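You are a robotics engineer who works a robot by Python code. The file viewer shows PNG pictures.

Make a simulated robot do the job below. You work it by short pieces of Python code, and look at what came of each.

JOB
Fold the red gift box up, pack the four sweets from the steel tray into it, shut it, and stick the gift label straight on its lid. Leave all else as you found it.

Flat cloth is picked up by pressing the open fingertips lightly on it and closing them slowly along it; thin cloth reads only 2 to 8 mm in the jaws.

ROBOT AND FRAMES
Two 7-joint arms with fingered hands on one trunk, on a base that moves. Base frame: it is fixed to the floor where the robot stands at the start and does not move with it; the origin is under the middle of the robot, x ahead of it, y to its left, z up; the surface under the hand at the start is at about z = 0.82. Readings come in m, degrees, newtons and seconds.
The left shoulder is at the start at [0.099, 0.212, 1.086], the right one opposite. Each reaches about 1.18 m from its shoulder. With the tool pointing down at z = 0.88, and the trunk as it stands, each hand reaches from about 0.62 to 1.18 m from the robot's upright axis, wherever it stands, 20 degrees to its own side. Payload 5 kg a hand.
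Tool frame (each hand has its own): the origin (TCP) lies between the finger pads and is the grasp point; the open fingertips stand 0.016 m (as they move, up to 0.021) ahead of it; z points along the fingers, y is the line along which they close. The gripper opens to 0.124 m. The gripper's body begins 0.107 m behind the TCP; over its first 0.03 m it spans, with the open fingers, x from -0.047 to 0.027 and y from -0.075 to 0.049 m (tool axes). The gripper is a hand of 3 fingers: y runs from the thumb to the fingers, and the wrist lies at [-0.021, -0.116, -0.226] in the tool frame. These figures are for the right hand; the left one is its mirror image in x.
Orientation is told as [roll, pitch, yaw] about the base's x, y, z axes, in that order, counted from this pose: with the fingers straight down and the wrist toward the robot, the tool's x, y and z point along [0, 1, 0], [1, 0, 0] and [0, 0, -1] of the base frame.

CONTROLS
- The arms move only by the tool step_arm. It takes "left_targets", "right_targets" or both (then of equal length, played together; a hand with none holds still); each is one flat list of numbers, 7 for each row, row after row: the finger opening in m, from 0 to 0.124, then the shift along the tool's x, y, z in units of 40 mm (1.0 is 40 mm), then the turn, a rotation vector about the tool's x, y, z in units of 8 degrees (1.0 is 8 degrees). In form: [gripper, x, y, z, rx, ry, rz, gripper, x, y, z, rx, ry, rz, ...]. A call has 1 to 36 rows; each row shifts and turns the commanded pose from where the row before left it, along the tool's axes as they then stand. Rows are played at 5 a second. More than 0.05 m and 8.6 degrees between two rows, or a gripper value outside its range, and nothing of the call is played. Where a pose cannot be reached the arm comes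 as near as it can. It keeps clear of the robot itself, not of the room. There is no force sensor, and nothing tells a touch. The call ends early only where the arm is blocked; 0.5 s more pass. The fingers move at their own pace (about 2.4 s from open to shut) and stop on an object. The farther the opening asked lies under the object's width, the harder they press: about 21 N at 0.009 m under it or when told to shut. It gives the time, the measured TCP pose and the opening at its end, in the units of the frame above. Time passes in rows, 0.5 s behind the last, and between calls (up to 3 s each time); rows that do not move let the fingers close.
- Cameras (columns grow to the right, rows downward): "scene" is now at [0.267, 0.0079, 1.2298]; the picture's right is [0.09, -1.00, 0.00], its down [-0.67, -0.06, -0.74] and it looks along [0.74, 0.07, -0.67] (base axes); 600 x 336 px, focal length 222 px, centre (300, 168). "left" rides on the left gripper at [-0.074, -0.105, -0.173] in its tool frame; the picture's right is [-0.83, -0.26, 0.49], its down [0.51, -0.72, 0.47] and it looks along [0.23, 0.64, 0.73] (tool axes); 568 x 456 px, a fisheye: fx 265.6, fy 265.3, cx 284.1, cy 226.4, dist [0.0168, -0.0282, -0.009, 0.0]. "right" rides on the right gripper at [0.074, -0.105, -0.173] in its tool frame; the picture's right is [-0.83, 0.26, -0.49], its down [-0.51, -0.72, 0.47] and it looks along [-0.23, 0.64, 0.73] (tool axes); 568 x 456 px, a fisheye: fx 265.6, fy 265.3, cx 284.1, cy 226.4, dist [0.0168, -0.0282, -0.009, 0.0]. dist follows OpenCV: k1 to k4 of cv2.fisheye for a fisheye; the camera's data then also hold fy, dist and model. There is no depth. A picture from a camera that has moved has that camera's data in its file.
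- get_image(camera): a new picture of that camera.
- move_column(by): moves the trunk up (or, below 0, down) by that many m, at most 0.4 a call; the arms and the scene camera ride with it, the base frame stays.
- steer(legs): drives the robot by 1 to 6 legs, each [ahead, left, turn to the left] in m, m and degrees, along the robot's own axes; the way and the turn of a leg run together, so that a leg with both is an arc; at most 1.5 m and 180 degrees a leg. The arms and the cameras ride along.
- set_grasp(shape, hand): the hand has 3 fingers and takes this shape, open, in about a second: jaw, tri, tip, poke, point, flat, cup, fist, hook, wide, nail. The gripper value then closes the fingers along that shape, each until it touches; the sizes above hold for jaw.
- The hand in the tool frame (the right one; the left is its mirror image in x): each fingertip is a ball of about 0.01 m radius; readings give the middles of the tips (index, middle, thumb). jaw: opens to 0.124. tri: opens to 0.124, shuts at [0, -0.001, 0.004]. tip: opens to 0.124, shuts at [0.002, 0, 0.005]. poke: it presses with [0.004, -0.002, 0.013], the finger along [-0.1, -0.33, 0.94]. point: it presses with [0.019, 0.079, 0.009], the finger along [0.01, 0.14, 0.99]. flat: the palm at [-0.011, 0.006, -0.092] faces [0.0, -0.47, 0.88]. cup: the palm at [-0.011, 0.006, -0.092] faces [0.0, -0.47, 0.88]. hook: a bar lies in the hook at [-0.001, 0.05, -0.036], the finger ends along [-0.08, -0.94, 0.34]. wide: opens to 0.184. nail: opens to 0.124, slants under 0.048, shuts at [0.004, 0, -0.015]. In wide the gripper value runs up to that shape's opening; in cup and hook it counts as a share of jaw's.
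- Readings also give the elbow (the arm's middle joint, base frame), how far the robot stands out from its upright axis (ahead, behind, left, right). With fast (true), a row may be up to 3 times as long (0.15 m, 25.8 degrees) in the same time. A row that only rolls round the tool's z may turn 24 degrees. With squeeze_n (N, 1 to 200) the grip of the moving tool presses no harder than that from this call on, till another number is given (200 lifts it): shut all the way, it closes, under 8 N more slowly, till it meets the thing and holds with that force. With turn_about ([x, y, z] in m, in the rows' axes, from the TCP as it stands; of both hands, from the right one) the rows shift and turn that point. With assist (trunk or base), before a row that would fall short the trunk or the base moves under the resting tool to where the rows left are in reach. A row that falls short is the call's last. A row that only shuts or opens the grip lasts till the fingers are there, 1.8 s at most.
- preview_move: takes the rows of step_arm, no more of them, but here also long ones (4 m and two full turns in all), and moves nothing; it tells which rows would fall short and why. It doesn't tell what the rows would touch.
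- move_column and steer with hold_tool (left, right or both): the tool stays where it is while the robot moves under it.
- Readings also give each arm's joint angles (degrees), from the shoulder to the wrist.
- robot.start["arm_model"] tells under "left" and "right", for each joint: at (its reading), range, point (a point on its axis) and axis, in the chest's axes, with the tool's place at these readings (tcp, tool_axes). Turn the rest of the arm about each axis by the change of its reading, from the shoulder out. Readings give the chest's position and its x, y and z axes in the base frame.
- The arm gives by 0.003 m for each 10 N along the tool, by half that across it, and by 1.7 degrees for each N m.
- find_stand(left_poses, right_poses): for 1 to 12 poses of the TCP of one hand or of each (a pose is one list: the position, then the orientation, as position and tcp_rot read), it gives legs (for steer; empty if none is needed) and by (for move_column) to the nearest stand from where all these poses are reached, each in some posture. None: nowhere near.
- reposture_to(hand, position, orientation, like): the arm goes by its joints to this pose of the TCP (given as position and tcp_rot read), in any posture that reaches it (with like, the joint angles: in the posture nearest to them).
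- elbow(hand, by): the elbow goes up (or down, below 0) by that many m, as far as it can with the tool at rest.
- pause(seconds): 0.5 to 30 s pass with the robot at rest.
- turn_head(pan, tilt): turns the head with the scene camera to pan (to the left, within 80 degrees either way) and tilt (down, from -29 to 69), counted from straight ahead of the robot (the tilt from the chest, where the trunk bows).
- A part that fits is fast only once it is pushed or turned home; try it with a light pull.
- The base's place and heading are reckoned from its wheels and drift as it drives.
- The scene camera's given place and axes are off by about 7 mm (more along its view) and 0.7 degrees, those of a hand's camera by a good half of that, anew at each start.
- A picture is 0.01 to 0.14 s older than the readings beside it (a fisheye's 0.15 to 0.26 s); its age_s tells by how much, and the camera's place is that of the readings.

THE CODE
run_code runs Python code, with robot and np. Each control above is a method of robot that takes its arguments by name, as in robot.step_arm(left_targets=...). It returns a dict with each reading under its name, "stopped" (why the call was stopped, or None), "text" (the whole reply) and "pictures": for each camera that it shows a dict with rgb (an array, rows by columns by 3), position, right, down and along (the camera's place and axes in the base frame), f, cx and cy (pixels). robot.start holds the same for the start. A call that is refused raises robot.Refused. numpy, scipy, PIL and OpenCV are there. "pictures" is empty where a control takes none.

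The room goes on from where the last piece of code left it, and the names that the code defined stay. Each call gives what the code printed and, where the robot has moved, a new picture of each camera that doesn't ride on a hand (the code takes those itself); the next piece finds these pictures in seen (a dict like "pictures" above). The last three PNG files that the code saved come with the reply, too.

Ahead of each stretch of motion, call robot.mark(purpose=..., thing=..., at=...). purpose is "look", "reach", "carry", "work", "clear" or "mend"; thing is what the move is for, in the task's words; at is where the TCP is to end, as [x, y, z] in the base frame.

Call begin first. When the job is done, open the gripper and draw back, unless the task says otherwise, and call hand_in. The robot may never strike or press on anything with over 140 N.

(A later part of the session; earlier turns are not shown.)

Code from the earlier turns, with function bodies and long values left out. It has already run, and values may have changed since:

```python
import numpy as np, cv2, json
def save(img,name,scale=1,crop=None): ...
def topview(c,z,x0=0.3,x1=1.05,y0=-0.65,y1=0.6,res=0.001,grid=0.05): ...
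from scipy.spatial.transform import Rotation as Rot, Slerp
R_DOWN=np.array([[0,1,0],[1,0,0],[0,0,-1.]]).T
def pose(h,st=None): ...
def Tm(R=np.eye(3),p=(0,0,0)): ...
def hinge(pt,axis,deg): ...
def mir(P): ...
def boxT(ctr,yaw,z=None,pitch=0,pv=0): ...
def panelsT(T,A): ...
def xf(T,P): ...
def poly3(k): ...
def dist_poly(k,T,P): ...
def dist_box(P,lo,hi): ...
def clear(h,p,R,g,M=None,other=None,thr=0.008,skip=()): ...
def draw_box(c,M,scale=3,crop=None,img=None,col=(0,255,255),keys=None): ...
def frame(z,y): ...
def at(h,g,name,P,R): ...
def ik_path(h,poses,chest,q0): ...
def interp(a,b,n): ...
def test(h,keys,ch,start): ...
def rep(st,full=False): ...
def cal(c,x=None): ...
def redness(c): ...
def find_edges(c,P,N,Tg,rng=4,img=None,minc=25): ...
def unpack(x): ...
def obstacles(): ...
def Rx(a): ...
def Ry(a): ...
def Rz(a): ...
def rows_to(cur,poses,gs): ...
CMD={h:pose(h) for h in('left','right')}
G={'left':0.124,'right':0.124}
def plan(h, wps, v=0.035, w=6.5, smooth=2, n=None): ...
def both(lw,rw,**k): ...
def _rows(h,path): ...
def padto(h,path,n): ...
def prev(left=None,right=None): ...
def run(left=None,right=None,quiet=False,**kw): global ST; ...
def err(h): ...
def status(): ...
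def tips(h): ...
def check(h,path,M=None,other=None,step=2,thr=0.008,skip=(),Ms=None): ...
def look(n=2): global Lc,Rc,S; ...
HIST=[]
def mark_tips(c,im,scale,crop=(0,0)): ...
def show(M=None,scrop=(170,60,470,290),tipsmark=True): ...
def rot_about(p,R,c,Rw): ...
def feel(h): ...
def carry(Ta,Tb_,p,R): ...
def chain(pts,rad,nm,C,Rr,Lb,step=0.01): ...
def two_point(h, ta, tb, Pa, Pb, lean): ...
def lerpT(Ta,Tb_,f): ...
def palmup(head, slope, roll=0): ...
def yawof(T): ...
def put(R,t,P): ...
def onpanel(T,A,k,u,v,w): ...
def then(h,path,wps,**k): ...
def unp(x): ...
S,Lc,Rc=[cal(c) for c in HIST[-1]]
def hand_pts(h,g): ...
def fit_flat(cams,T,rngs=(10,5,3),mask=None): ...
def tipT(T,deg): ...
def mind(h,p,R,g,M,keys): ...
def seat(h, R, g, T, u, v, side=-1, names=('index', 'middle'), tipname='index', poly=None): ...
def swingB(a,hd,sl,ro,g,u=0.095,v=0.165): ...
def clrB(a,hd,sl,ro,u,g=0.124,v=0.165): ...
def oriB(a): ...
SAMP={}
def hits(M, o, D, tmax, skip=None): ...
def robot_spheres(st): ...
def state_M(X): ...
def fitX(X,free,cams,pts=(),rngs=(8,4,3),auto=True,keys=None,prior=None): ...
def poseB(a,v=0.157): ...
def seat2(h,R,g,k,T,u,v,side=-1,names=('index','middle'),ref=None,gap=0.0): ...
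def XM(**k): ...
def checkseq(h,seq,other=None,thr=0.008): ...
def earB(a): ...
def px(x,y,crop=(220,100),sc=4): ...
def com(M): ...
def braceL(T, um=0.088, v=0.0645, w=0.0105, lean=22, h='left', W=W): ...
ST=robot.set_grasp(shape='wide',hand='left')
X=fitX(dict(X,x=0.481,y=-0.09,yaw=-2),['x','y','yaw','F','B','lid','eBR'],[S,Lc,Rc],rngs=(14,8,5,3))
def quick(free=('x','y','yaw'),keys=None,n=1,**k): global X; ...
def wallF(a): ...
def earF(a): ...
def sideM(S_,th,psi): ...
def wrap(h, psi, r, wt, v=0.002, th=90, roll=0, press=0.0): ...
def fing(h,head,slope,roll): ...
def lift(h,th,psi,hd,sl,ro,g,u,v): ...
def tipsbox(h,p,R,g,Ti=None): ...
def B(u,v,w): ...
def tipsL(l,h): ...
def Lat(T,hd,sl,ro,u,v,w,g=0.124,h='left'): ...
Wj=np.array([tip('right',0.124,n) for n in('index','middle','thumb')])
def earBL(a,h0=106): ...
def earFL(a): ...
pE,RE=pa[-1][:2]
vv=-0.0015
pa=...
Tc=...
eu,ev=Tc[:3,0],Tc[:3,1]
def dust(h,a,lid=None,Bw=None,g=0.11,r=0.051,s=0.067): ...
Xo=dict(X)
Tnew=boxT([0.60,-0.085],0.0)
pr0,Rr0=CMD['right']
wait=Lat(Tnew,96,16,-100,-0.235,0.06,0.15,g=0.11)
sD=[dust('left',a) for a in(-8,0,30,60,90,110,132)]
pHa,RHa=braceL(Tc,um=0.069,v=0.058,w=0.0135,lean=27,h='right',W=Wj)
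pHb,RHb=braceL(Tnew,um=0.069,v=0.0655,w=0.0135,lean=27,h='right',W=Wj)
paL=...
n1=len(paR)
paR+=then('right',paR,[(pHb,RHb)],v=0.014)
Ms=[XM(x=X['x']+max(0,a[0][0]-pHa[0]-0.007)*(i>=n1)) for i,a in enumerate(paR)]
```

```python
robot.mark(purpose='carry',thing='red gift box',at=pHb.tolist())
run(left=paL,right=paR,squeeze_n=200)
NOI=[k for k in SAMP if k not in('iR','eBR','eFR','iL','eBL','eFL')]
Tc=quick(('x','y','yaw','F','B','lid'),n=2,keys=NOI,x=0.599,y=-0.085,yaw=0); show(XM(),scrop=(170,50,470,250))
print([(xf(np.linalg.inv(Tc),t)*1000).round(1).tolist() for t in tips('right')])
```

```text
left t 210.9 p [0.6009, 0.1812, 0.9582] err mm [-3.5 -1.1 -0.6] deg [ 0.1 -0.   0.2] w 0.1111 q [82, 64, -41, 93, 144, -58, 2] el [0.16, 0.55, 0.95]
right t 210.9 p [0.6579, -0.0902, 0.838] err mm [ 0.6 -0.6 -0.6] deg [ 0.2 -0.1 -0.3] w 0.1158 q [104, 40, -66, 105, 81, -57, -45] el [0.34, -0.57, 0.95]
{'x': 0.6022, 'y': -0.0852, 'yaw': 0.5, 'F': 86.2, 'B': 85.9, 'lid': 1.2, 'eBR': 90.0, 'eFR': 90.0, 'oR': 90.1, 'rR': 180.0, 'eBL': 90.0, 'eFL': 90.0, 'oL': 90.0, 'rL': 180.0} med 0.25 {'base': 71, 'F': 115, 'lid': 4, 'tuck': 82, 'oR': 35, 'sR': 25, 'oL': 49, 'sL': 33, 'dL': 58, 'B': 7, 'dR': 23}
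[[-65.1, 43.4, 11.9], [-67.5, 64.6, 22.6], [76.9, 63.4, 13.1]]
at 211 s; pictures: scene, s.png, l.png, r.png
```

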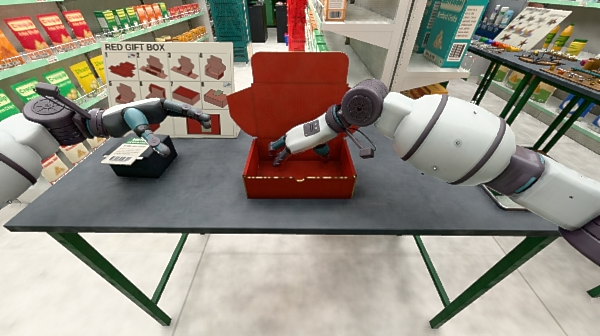

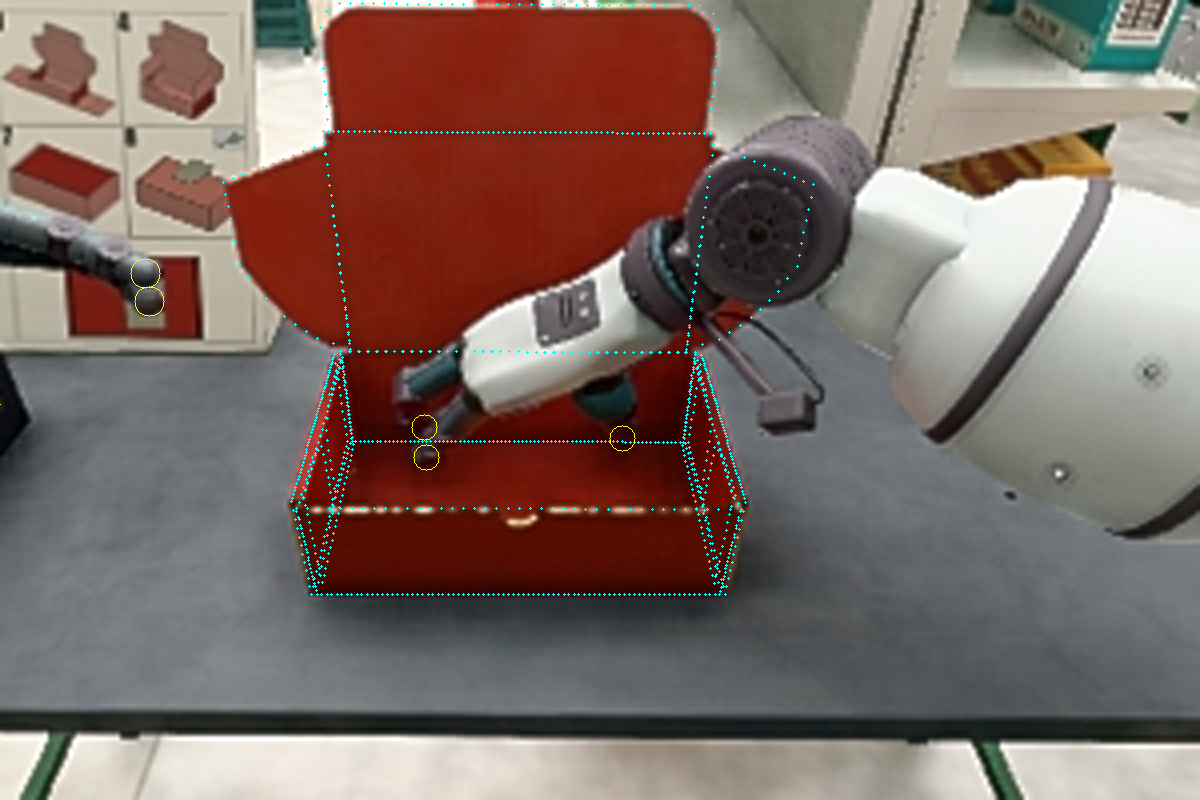

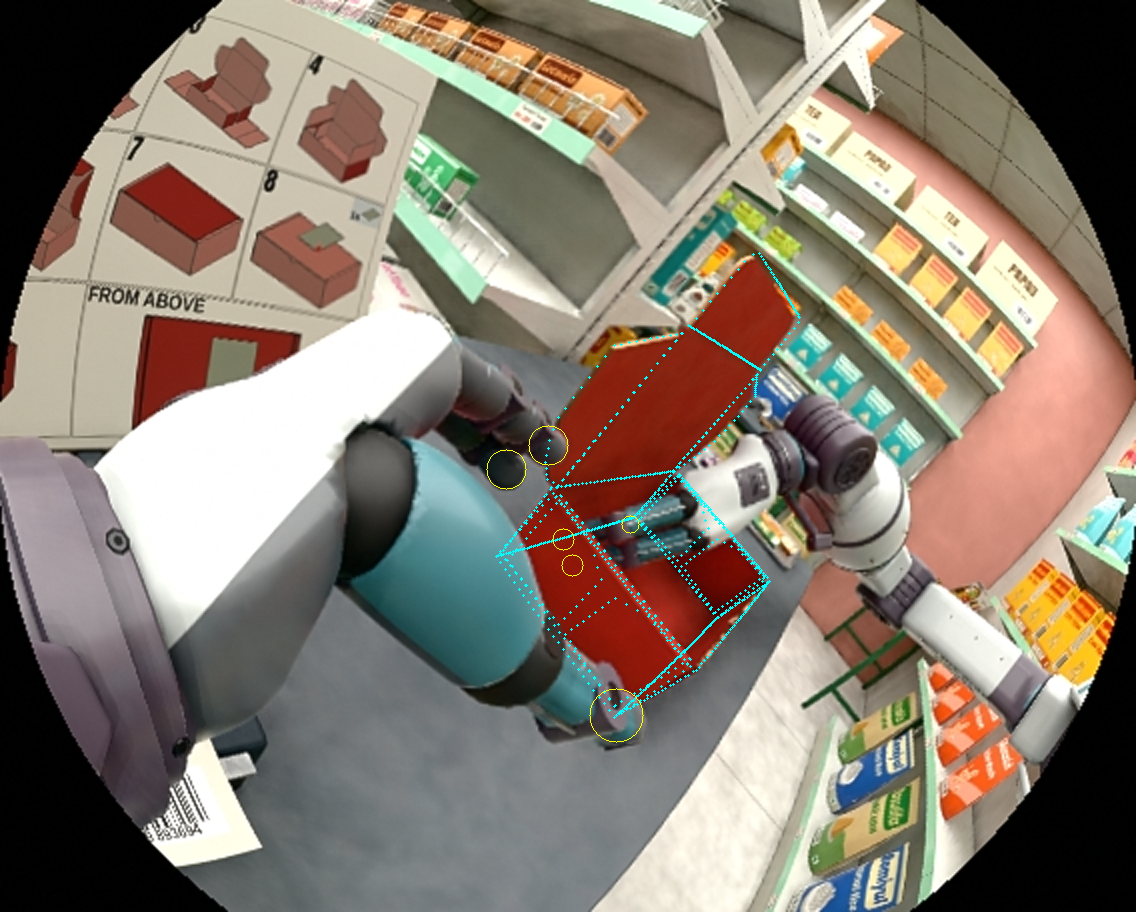

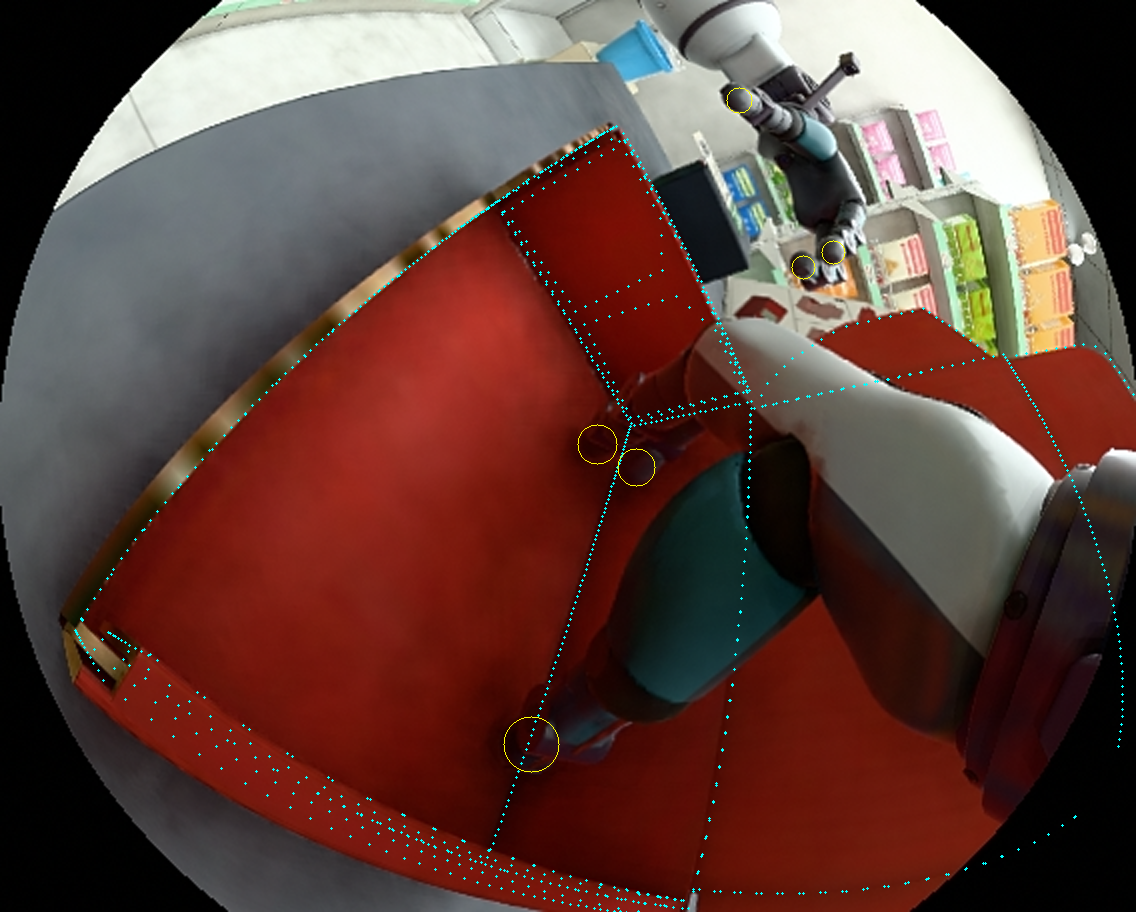

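```python
X.update(lid=0.5); Ti=np.linalg.inv(Tc); eu,ev=Tc[:3,0],Tc[:3,1]
pr0,Rr0=CMD['right']
sD=[dust('left',-10),dust('left',0),dust('left',20,lid=5,Bw=87),dust('left',45,lid=6,Bw=87)]
robot.mark(purpose='work',thing='left lid flap of the red gift box',at=sD[-1][0][0].tolist())
paR=plan('right',[(pr0-[0,0,0.0105],Rr0)],v=0.004)
paL=plan('left',[Lat(Tc,98,13,-92,-0.215,0.105,0.153,g=0.11),sD[0][0]],v=0.025)
check('left',paL,XM(),step=1,thr=0.008)
paL+=then('left',paL,[s[0] for s in sD[1:]],v=0.01)
run(left=paL,right=paR); feel('right')
Tc=quick(('x','y','yaw','F','B','lid','dL'),n=2,keys=NOI,dL=45,lid=6); show(XM(),scrop=(170,50,470,250))
```

```text
left 6 rows; end q [ 78.  45. -23.  89. 121. -67.  27.] elbow [0.23 0.46 0.85]
left t 214.7 p [0.5914, 0.1049, 0.9713] err mm [0.8 2.8 0.7] deg [ 0.1 -0.1  0.4] w 0.1111 q [84, 65, -46, 103, 139, -44, 20] el [0.16, 0.55, 0.95]
right t 214.7 p [0.6565, -0.086, 0.8357] err mm [-0.8  3.6  7.6] deg [ 0.5 -0.2  0.2] w 0.1165 q [104, 40, -66, 105, 81, -56, -46] el [0.34, -0.58, 0.95]
  cmd z 0.8281 err [-0.8  3.6  7.6] [ 0.5 -0.2  0.2] tips [0.8307 0.8417 0.8318] [[8.1, 67.1, 4.9], [-14.9, 72.1, 4.6], [-0.4, -75.9, 0.7]]
{'x': 0.6017, 'y': -0.0866, 'yaw': 1.1, 'F': 85.9, 'B': 88.9, 'lid': 10.4, 'eBR': 90.0, 'eFR': 90.0, 'oR': 90.1, 'rR': 180.0, 'eBL': 90.0, 'eFL': 90.0, 'oL': 90.0, 'rL': 180.0, 'dL': 29.4} med 0.27 {'base': 71, 'F': 99, 'lid': 14, 'tuck': 79, 'oR': 42, 'sR': 28, 'oL': 49, 'sL': 32, 'dL': 48}
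at 215 s; pictures: scene, s.png, l.png, r.png
```

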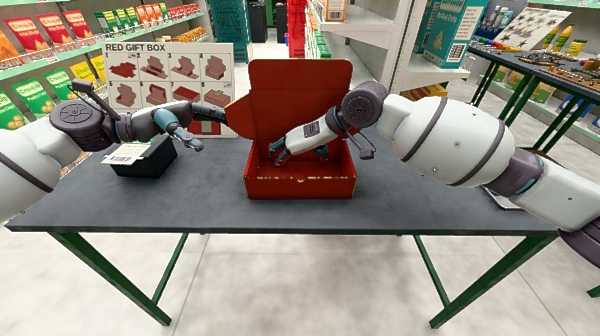

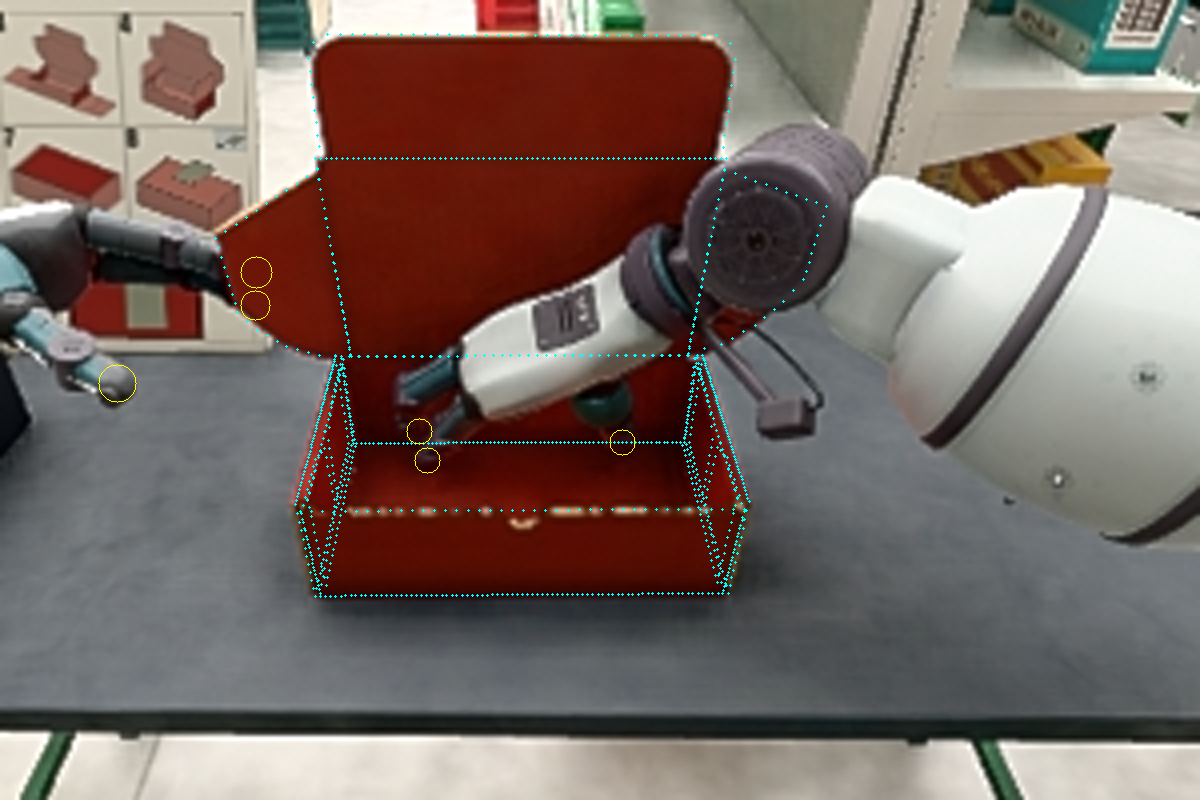

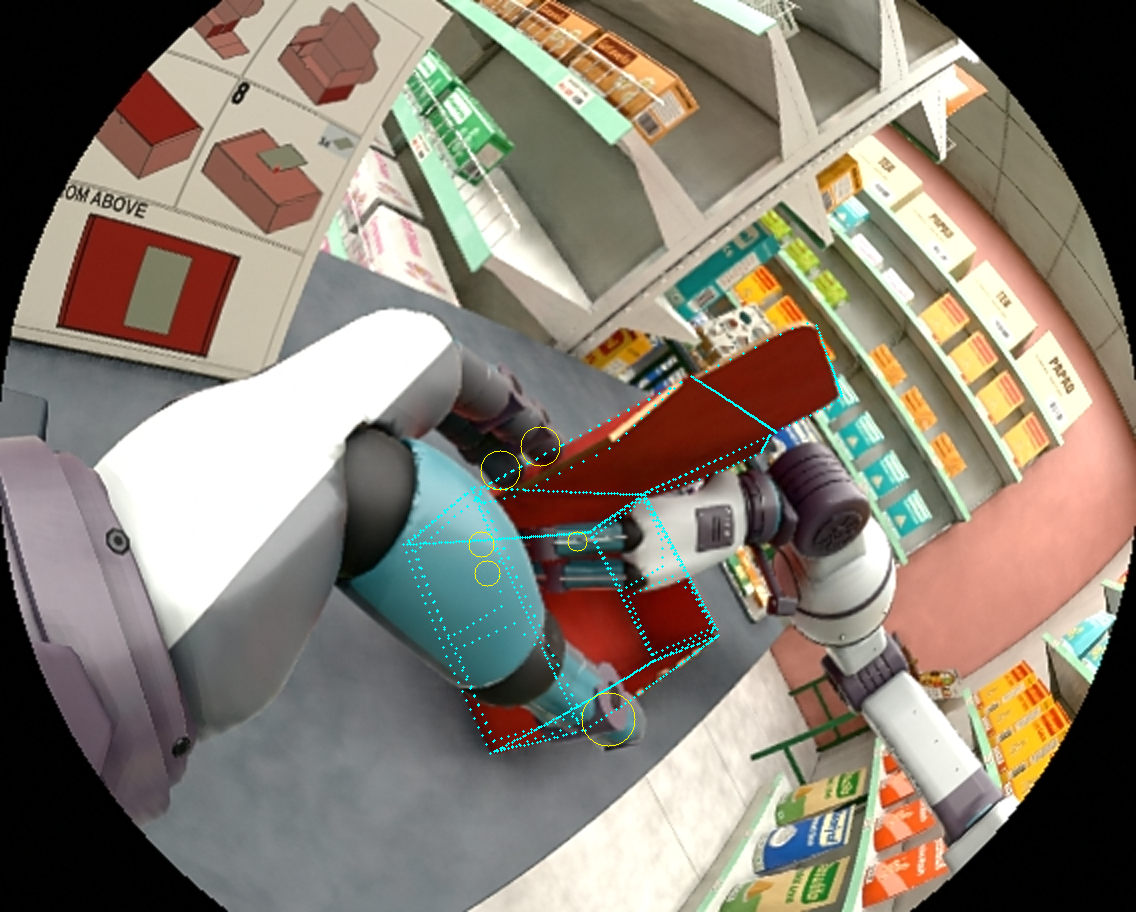

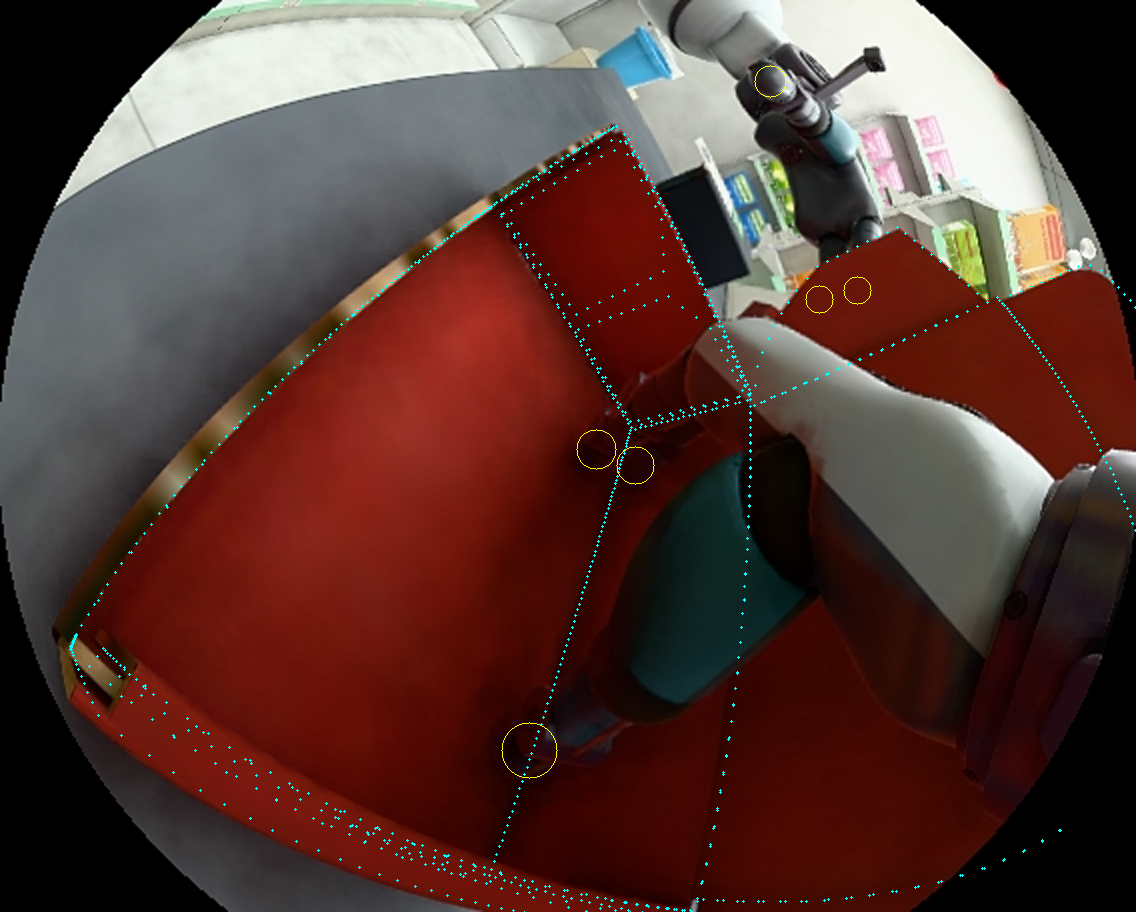

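```python
Ti=np.linalg.inv(Tc); eu,ev=Tc[:3,0],Tc[:3,1]
sD=[dust('left',50,lid=9,Bw=88.5),dust('left',72,lid=6,Bw=88),dust('left',95,lid=2,Bw=87),dust('left',115,lid=-1,Bw=86),dust('left',133,lid=-2,Bw=85.5)]
print([(xf(Ti,t)*1000).round(0).tolist() for t in tips('left')])
for (p,R),g,M in sD: print(tipsbox('left',p,R,g),clear('left',p,R,g,M,other=('right',)+pose('right')+(0.124,),thr=0.012))
paL=plan('left',[s[0] for s in sD],v=0.012)
run(left=paL)
Tc=quick(('x','y','yaw','F','B','lid','dL'),n=2,keys=NOI,dL=128,lid=-1,B=86); show(XM(),scrop=(170,50,470,250))
```

```text
[[-164.0, 53.0, 153.0], [-169.0, 54.0, 130.0], [-209.0, -69.0, 153.0]]
[[-158.0, 39.0, 150.0], [-162.0, 39.0, 127.0], [-203.0, -84.0, 150.0]] ['dL/indextip:0']
[[-144.0, 30.0, 152.0], [-148.0, 31.0, 128.0], [-181.0, -95.0, 151.0]] ['dL/indextip:0']
[[-124.0, 30.0, 156.0], [-129.0, 30.0, 132.0], [-150.0, -98.0, 155.0]] ['dL/indextip:0']
[[-106.0, 37.0, 159.0], [-110.0, 37.0, 135.0], [-121.0, -93.0, 159.0]] ['dL/indextip:0']
[[-90.0, 46.0, 160.0], [-94.0, 45.0, 136.0], [-97.0, -85.0, 159.0]] ['dL/indextip:0']
left t 217.6 p [0.58, 0.0114, 0.9794] err mm [-0.6  0.7  2.7] deg [-0.  -0.1  0.6] w 0.1096 q [106, 69, -76, 122, 87, -10, 79] el [0.17, 0.56, 1.02]
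right t 217.6 p [0.6553, -0.0897, 0.8382] err mm [-2.  -0.1 10.1] deg [ 0.4 -0.3 -0.2] w 0.1113 q [104, 40, -66, 105, 81, -56, -46] el [0.34, -0.58, 0.95]
{'x': 0.601, 'y': -0.0874, 'yaw': 0.8, 'F': 84.6, 'B': 94.7, 'lid': -12.2, 'eBR': 90.0, 'eFR': 90.0, 'oR': 90.1, 'rR': 180.0, 'eBL': 90.0, 'eFL': 90.0, 'oL': 90.0, 'rL': 180.0, 'dL': 138.6} med 0.2 {'base': 44, 'F': 100, 'lid': 18, 'tuck': 79, 'oR': 45, 'sR': 31, 'oL': 43, 'sL': 21, 'dL': 26, 'dR': 6}
at 218 s; pictures: scene, s.png, l.png, r.png
```

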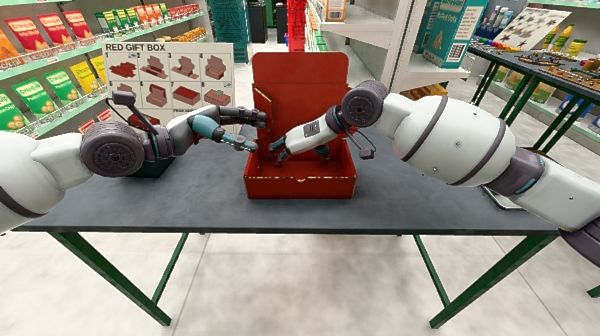

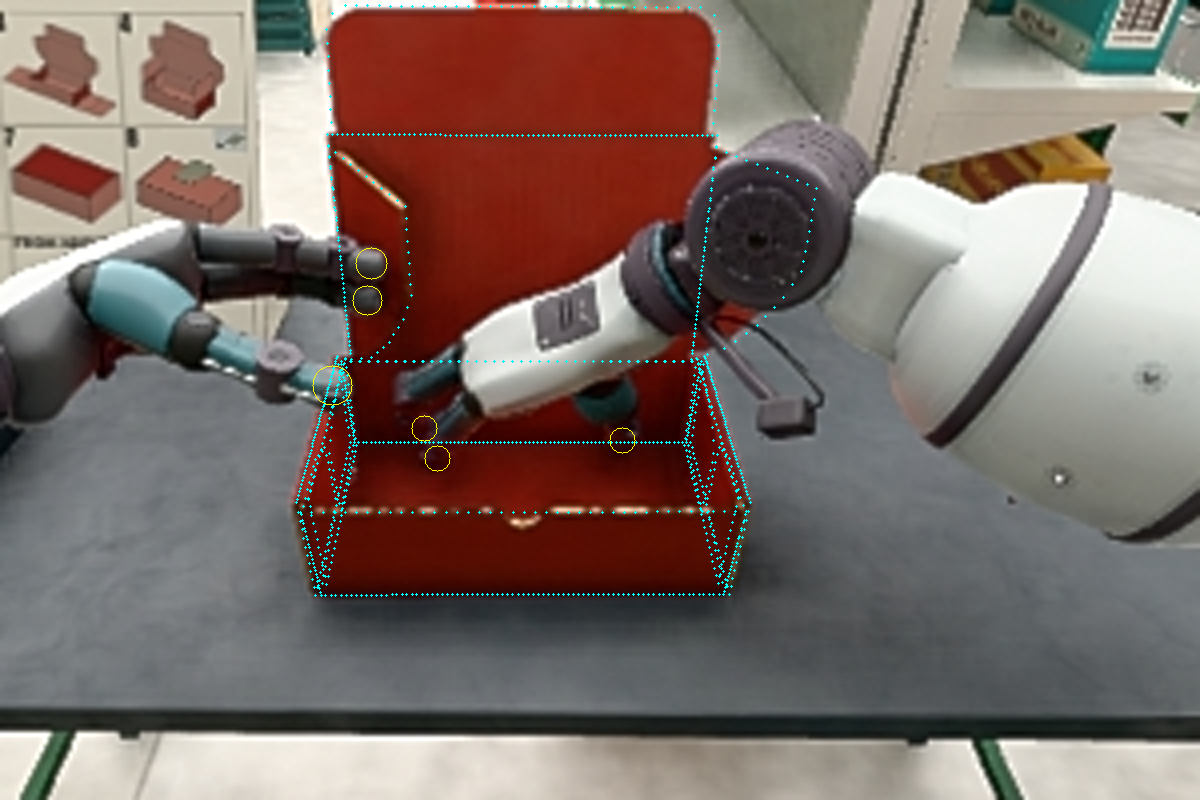

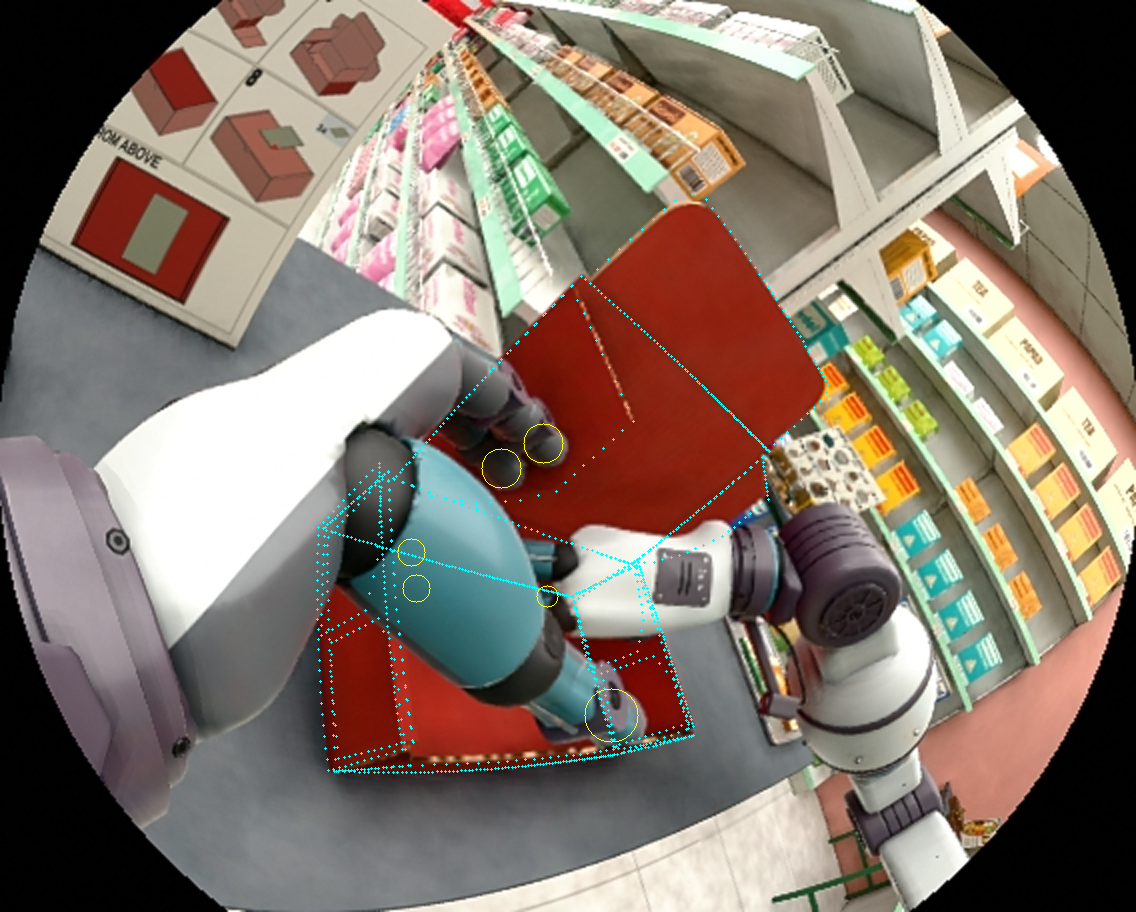

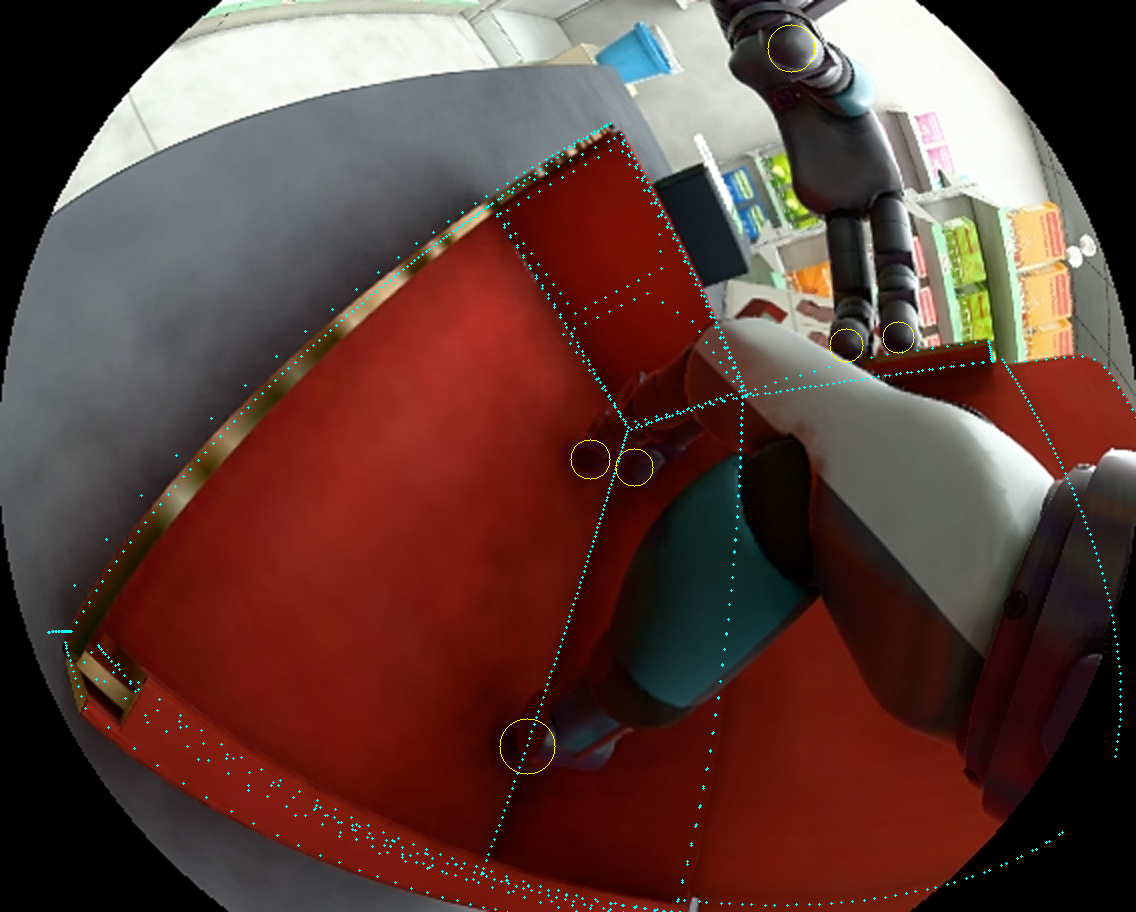

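```python
X.update(B=86,lid=-2,dL=136)
print([(i,h[0]['st']['time']) for i,h in enumerate(HIST)][-14:])
Sx=[h[0] for h in HIST if abs(h[0]['st']['time']-161.6)<0.2][0]
save(Sx['rgb'],'a.png',7,(425,115,585,220))
im=topview(Sx,0.838,0.46,0.90,-0.76,-0.50,0.0005,0.02); save(im,'b.png')
```

```text
[(46, 161.6), (47, 165.2), (48, 166.9), (49, 174.0), (50, 178.1), (51, 187.3), (52, 191.6), (53, 196.2), (54, 199.6), (55, 202.0), (56, 205.7), (57, 210.9), (58, 214.7), (59, 217.6)]
at 218 s; pictures: a.png, b.png
```

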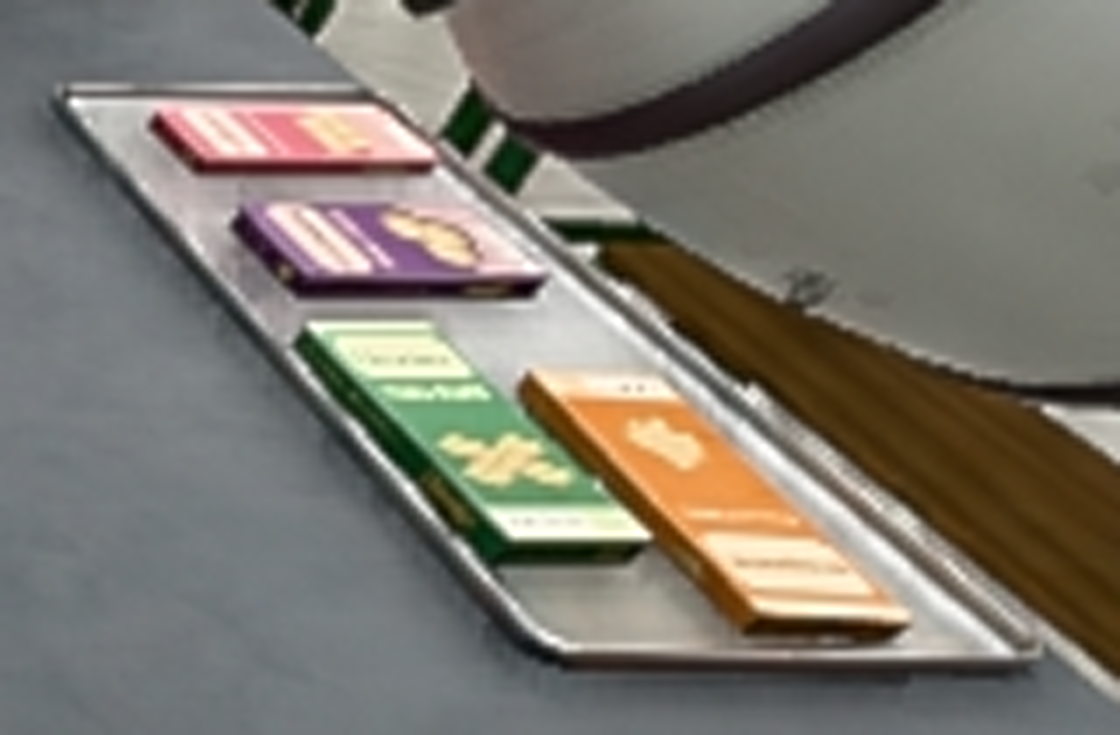

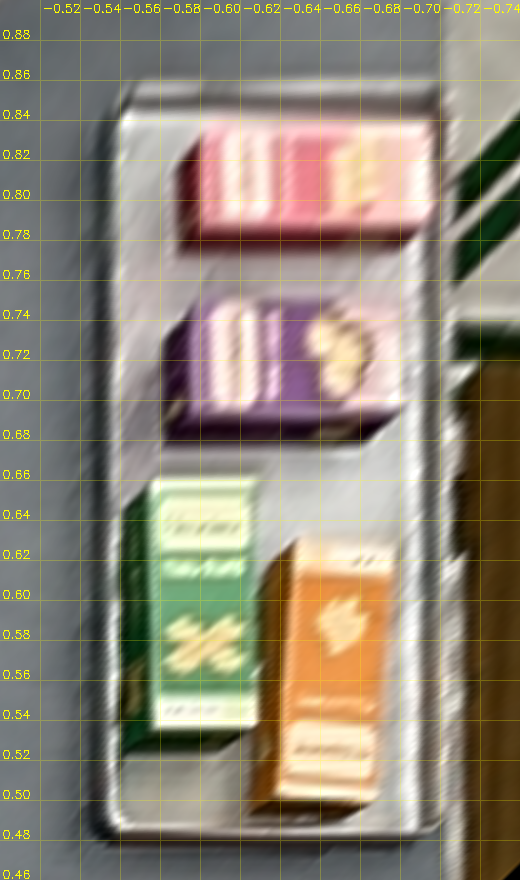

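```python
Ti=np.linalg.inv(Tc); eu,ev=Tc[:3,0],Tc[:3,1]
print(R_DOWN)
paL=plan('left',[Lat(Tc,80,14,-92,-0.13,0.03,0.158,g=0.11),Lat(Tc,86,22,-110,-0.20,0.0,0.165,g=0.11)],v=0.025)
pr0,Rr0=CMD['right']
R90=Rz(90)@R_DOWN
pT=np.array([0.70,-0.615,0.935])
paR=[(pr0,Rr0,0.124)]*3
paR+=then('right',paR,[(pr0+[0,0,0.02]-ev*0.006,Rr0),(pr0+[0,0,0.09]-ev*0.05,Rr0,0.11),(B(0.10,-0.02,0.135),Slerp([0,1],Rot.from_matrix([Rr0,Rz(75)@R_DOWN]))(0.6).as_matrix(),0.1),(np.array([0.60,-0.40,0.955]),Rz(45)@R_DOWN,0.09),(pT,R_DOWN,0.085)],v=0.04,w=7)
check('left',paL,XM(dL=90),other=paR,step=1,skip=('dL',)); check('right',paR[4:],XM(dL=90,lid=0),other=paL[-1:],step=1)
prev(paL,paR)
```

```text
[[ 0.  1.  0.]
 [ 1.  0.  0.]
 [ 0.  0. -1.]]
left 7 rows; end q [ 66.  69. -25. 112. 129. -43.  10.] elbow [0.09 0.57 0.94]
right 18 rows; end q [109.  69. -58.  89.  72. -70.  18.] elbow [ 0.17 -0.73  1.04]
['every row is in reach', 'left fingertips at the last pose, as now bent (base frame): [[0.598, 0.113, 0.985], [0.606, 0.122, 0.964], [0.479, 0.156, 0.952]]', 'right fingertips at the last pose, as now bent (base frame): [[0.766, -0.606, 0.93], [0.772, -0.63, 0.93], [0.631, -0.615, 0.933]]']
at 220 s; pictures: scene
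```

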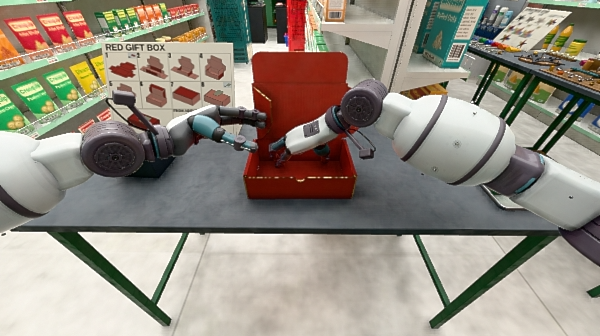

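```python
robot.mark(purpose='reach',thing='purple sweet on the steel tray',at=[0.722,-0.635,0.836])
run(left=paL,right=paR)
Tc=quick(('x','y','yaw','F','B','lid','dL'),n=4,keys=NOI,dL=90,lid=0,B=86); show(XM(),scrop=(170,50,470,250))
save(Rc['rgb'],'r.png',2); Rt1=Rc; St1=S
```

```text
left t 225.0 p [0.5405, 0.1402, 0.9673] err mm [-0.9  1.1 -0.1] deg [-0.3 -0.1  0.2] w 0.1104 q [82, 77, -47, 113, 143, -36, -1] el [0.09, 0.59, 1.01]
right t 225.0 p [0.6997, -0.616, 0.9362] err mm [-0.3 -1.   1.2] deg [ 0.1  0.3 -0. ] w 0.0847 q [111, 70, -61, 90, 74, -70, 18] el [0.17, -0.74, 1.05]
{'x': 0.6003, 'y': -0.0849, 'yaw': 0.9, 'F': 81.4, 'B': 87.7, 'lid': 0.7, 'eBR': 90.0, 'eFR': 90.0, 'oR': 90.1, 'rR': 180.0, 'eBL': 90.0, 'eFL': 90.0, 'oL': 90.0, 'rL': 180.0, 'dL': 106.1} med 0.18 {'base': 64, 'F': 91, 'lid': 16, 'tuck': 73, 'oR': 51, 'sR': 40, 'dR': 51, 'oL': 31, 'sL': 20, 'dL': 12}
at 225 s; pictures: scene, s.png, l.png, r.png
```

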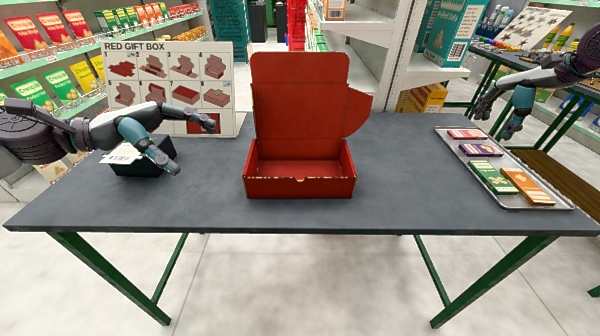

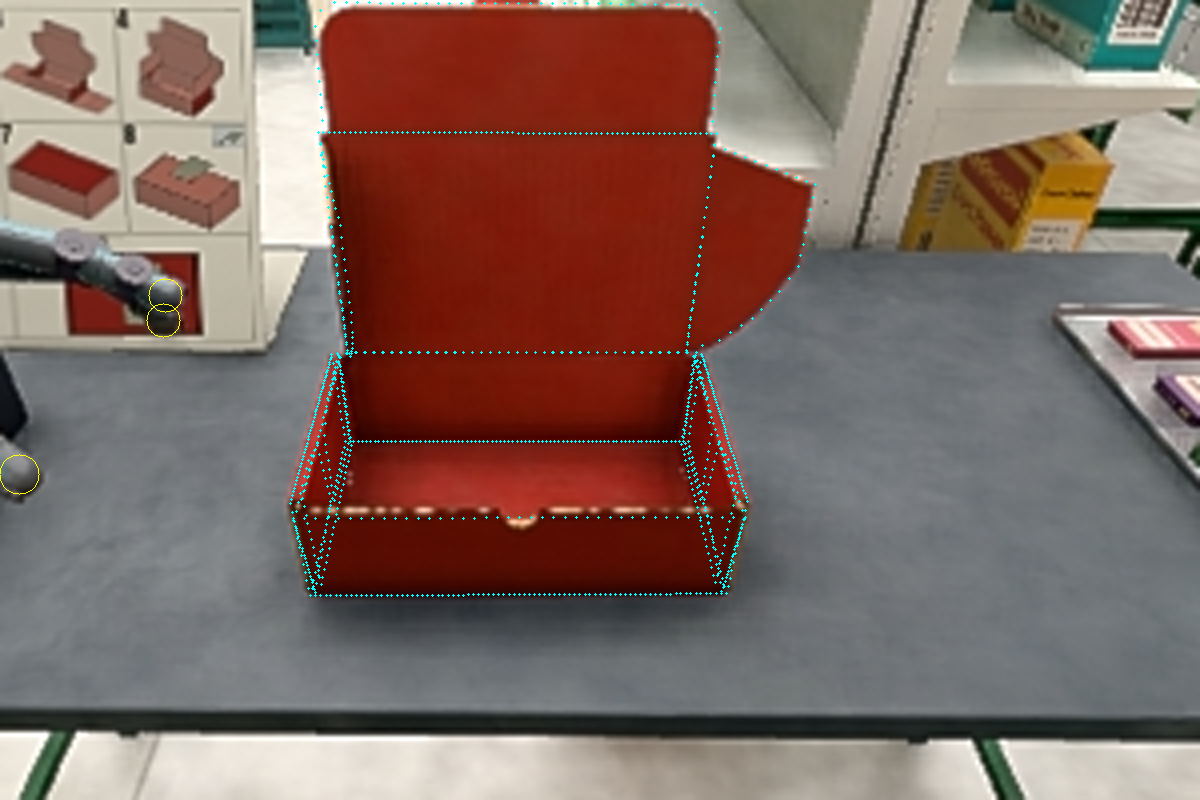

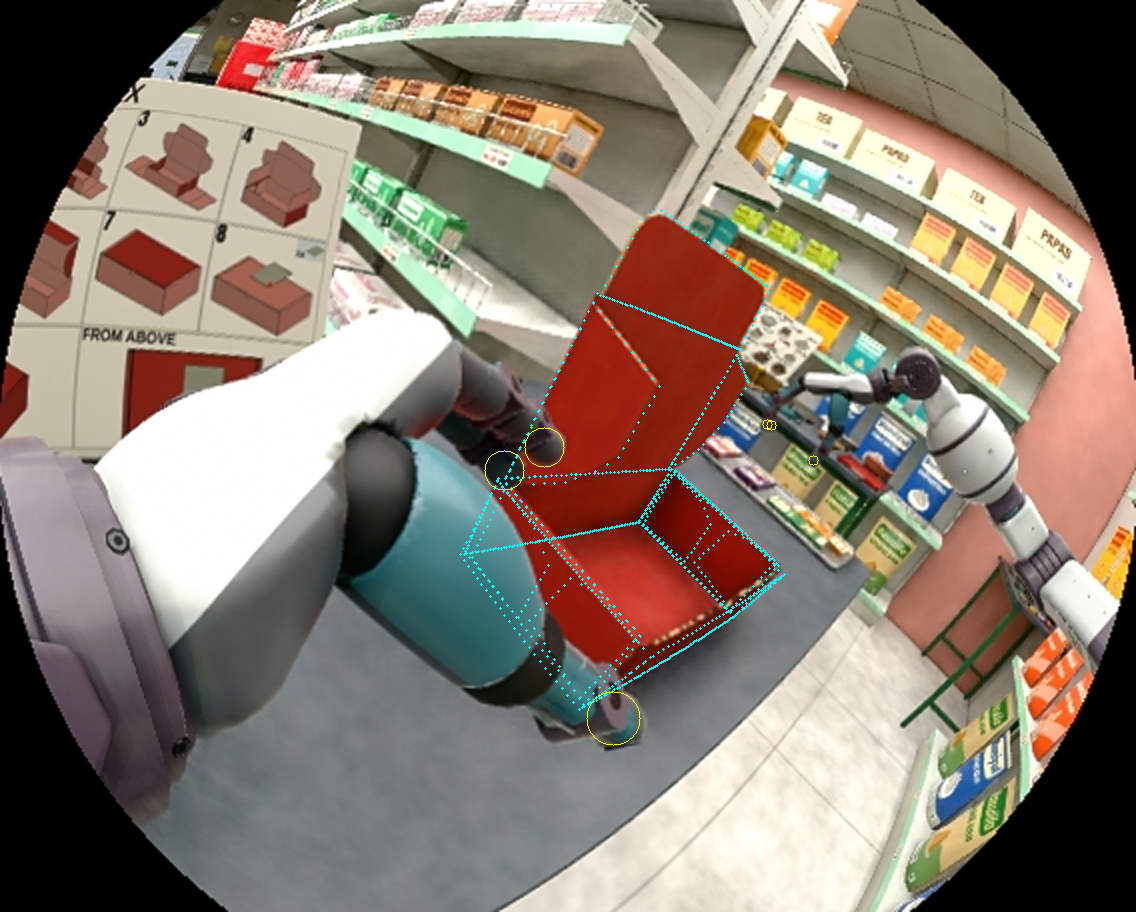

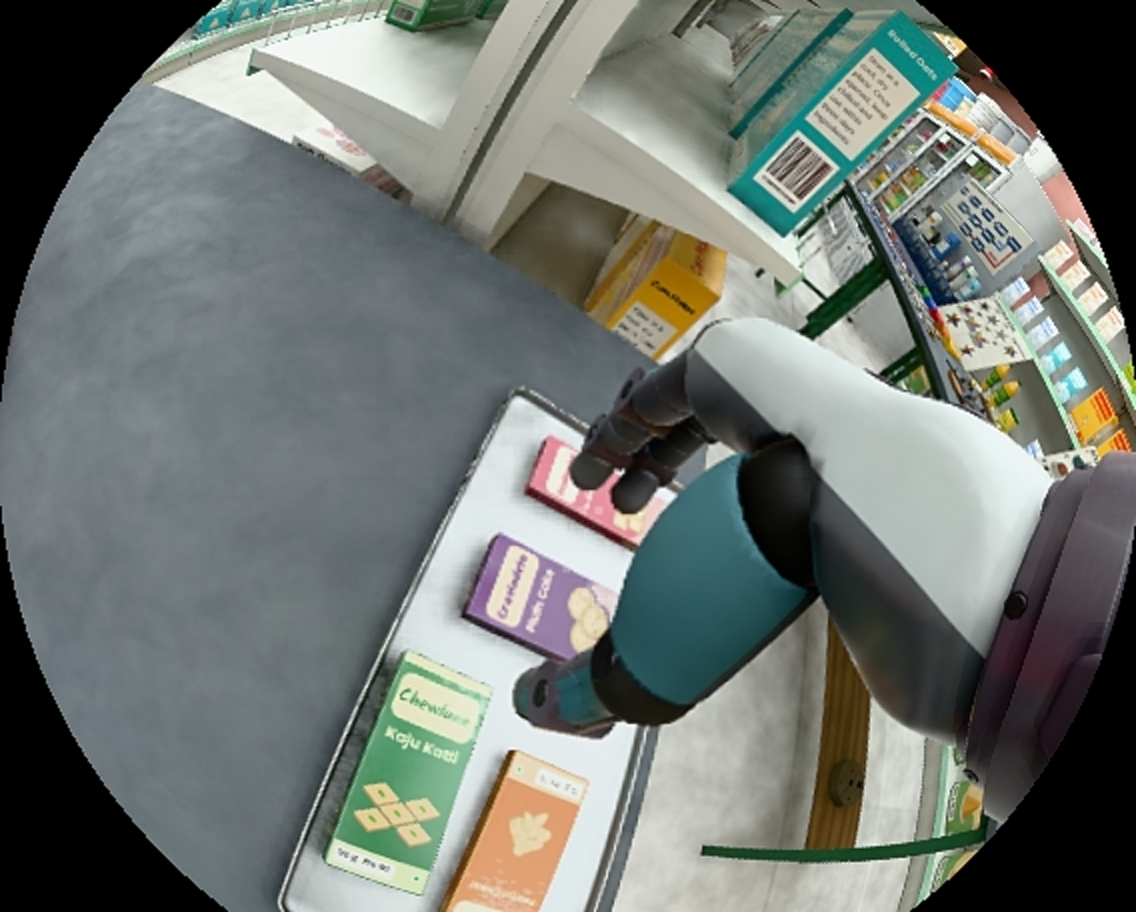

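```python
X.update(F=86)
save(Rt1['rgb'],'a.png',6,(215,185,355,345))
save(Rt1['rgb'],'b.png',6,(130,310,330,456))
save(St1['rgb'],'c.png',8,(425,115,585,220))
```

```text
at 225 s; pictures: a.png, b.png, c.png
```

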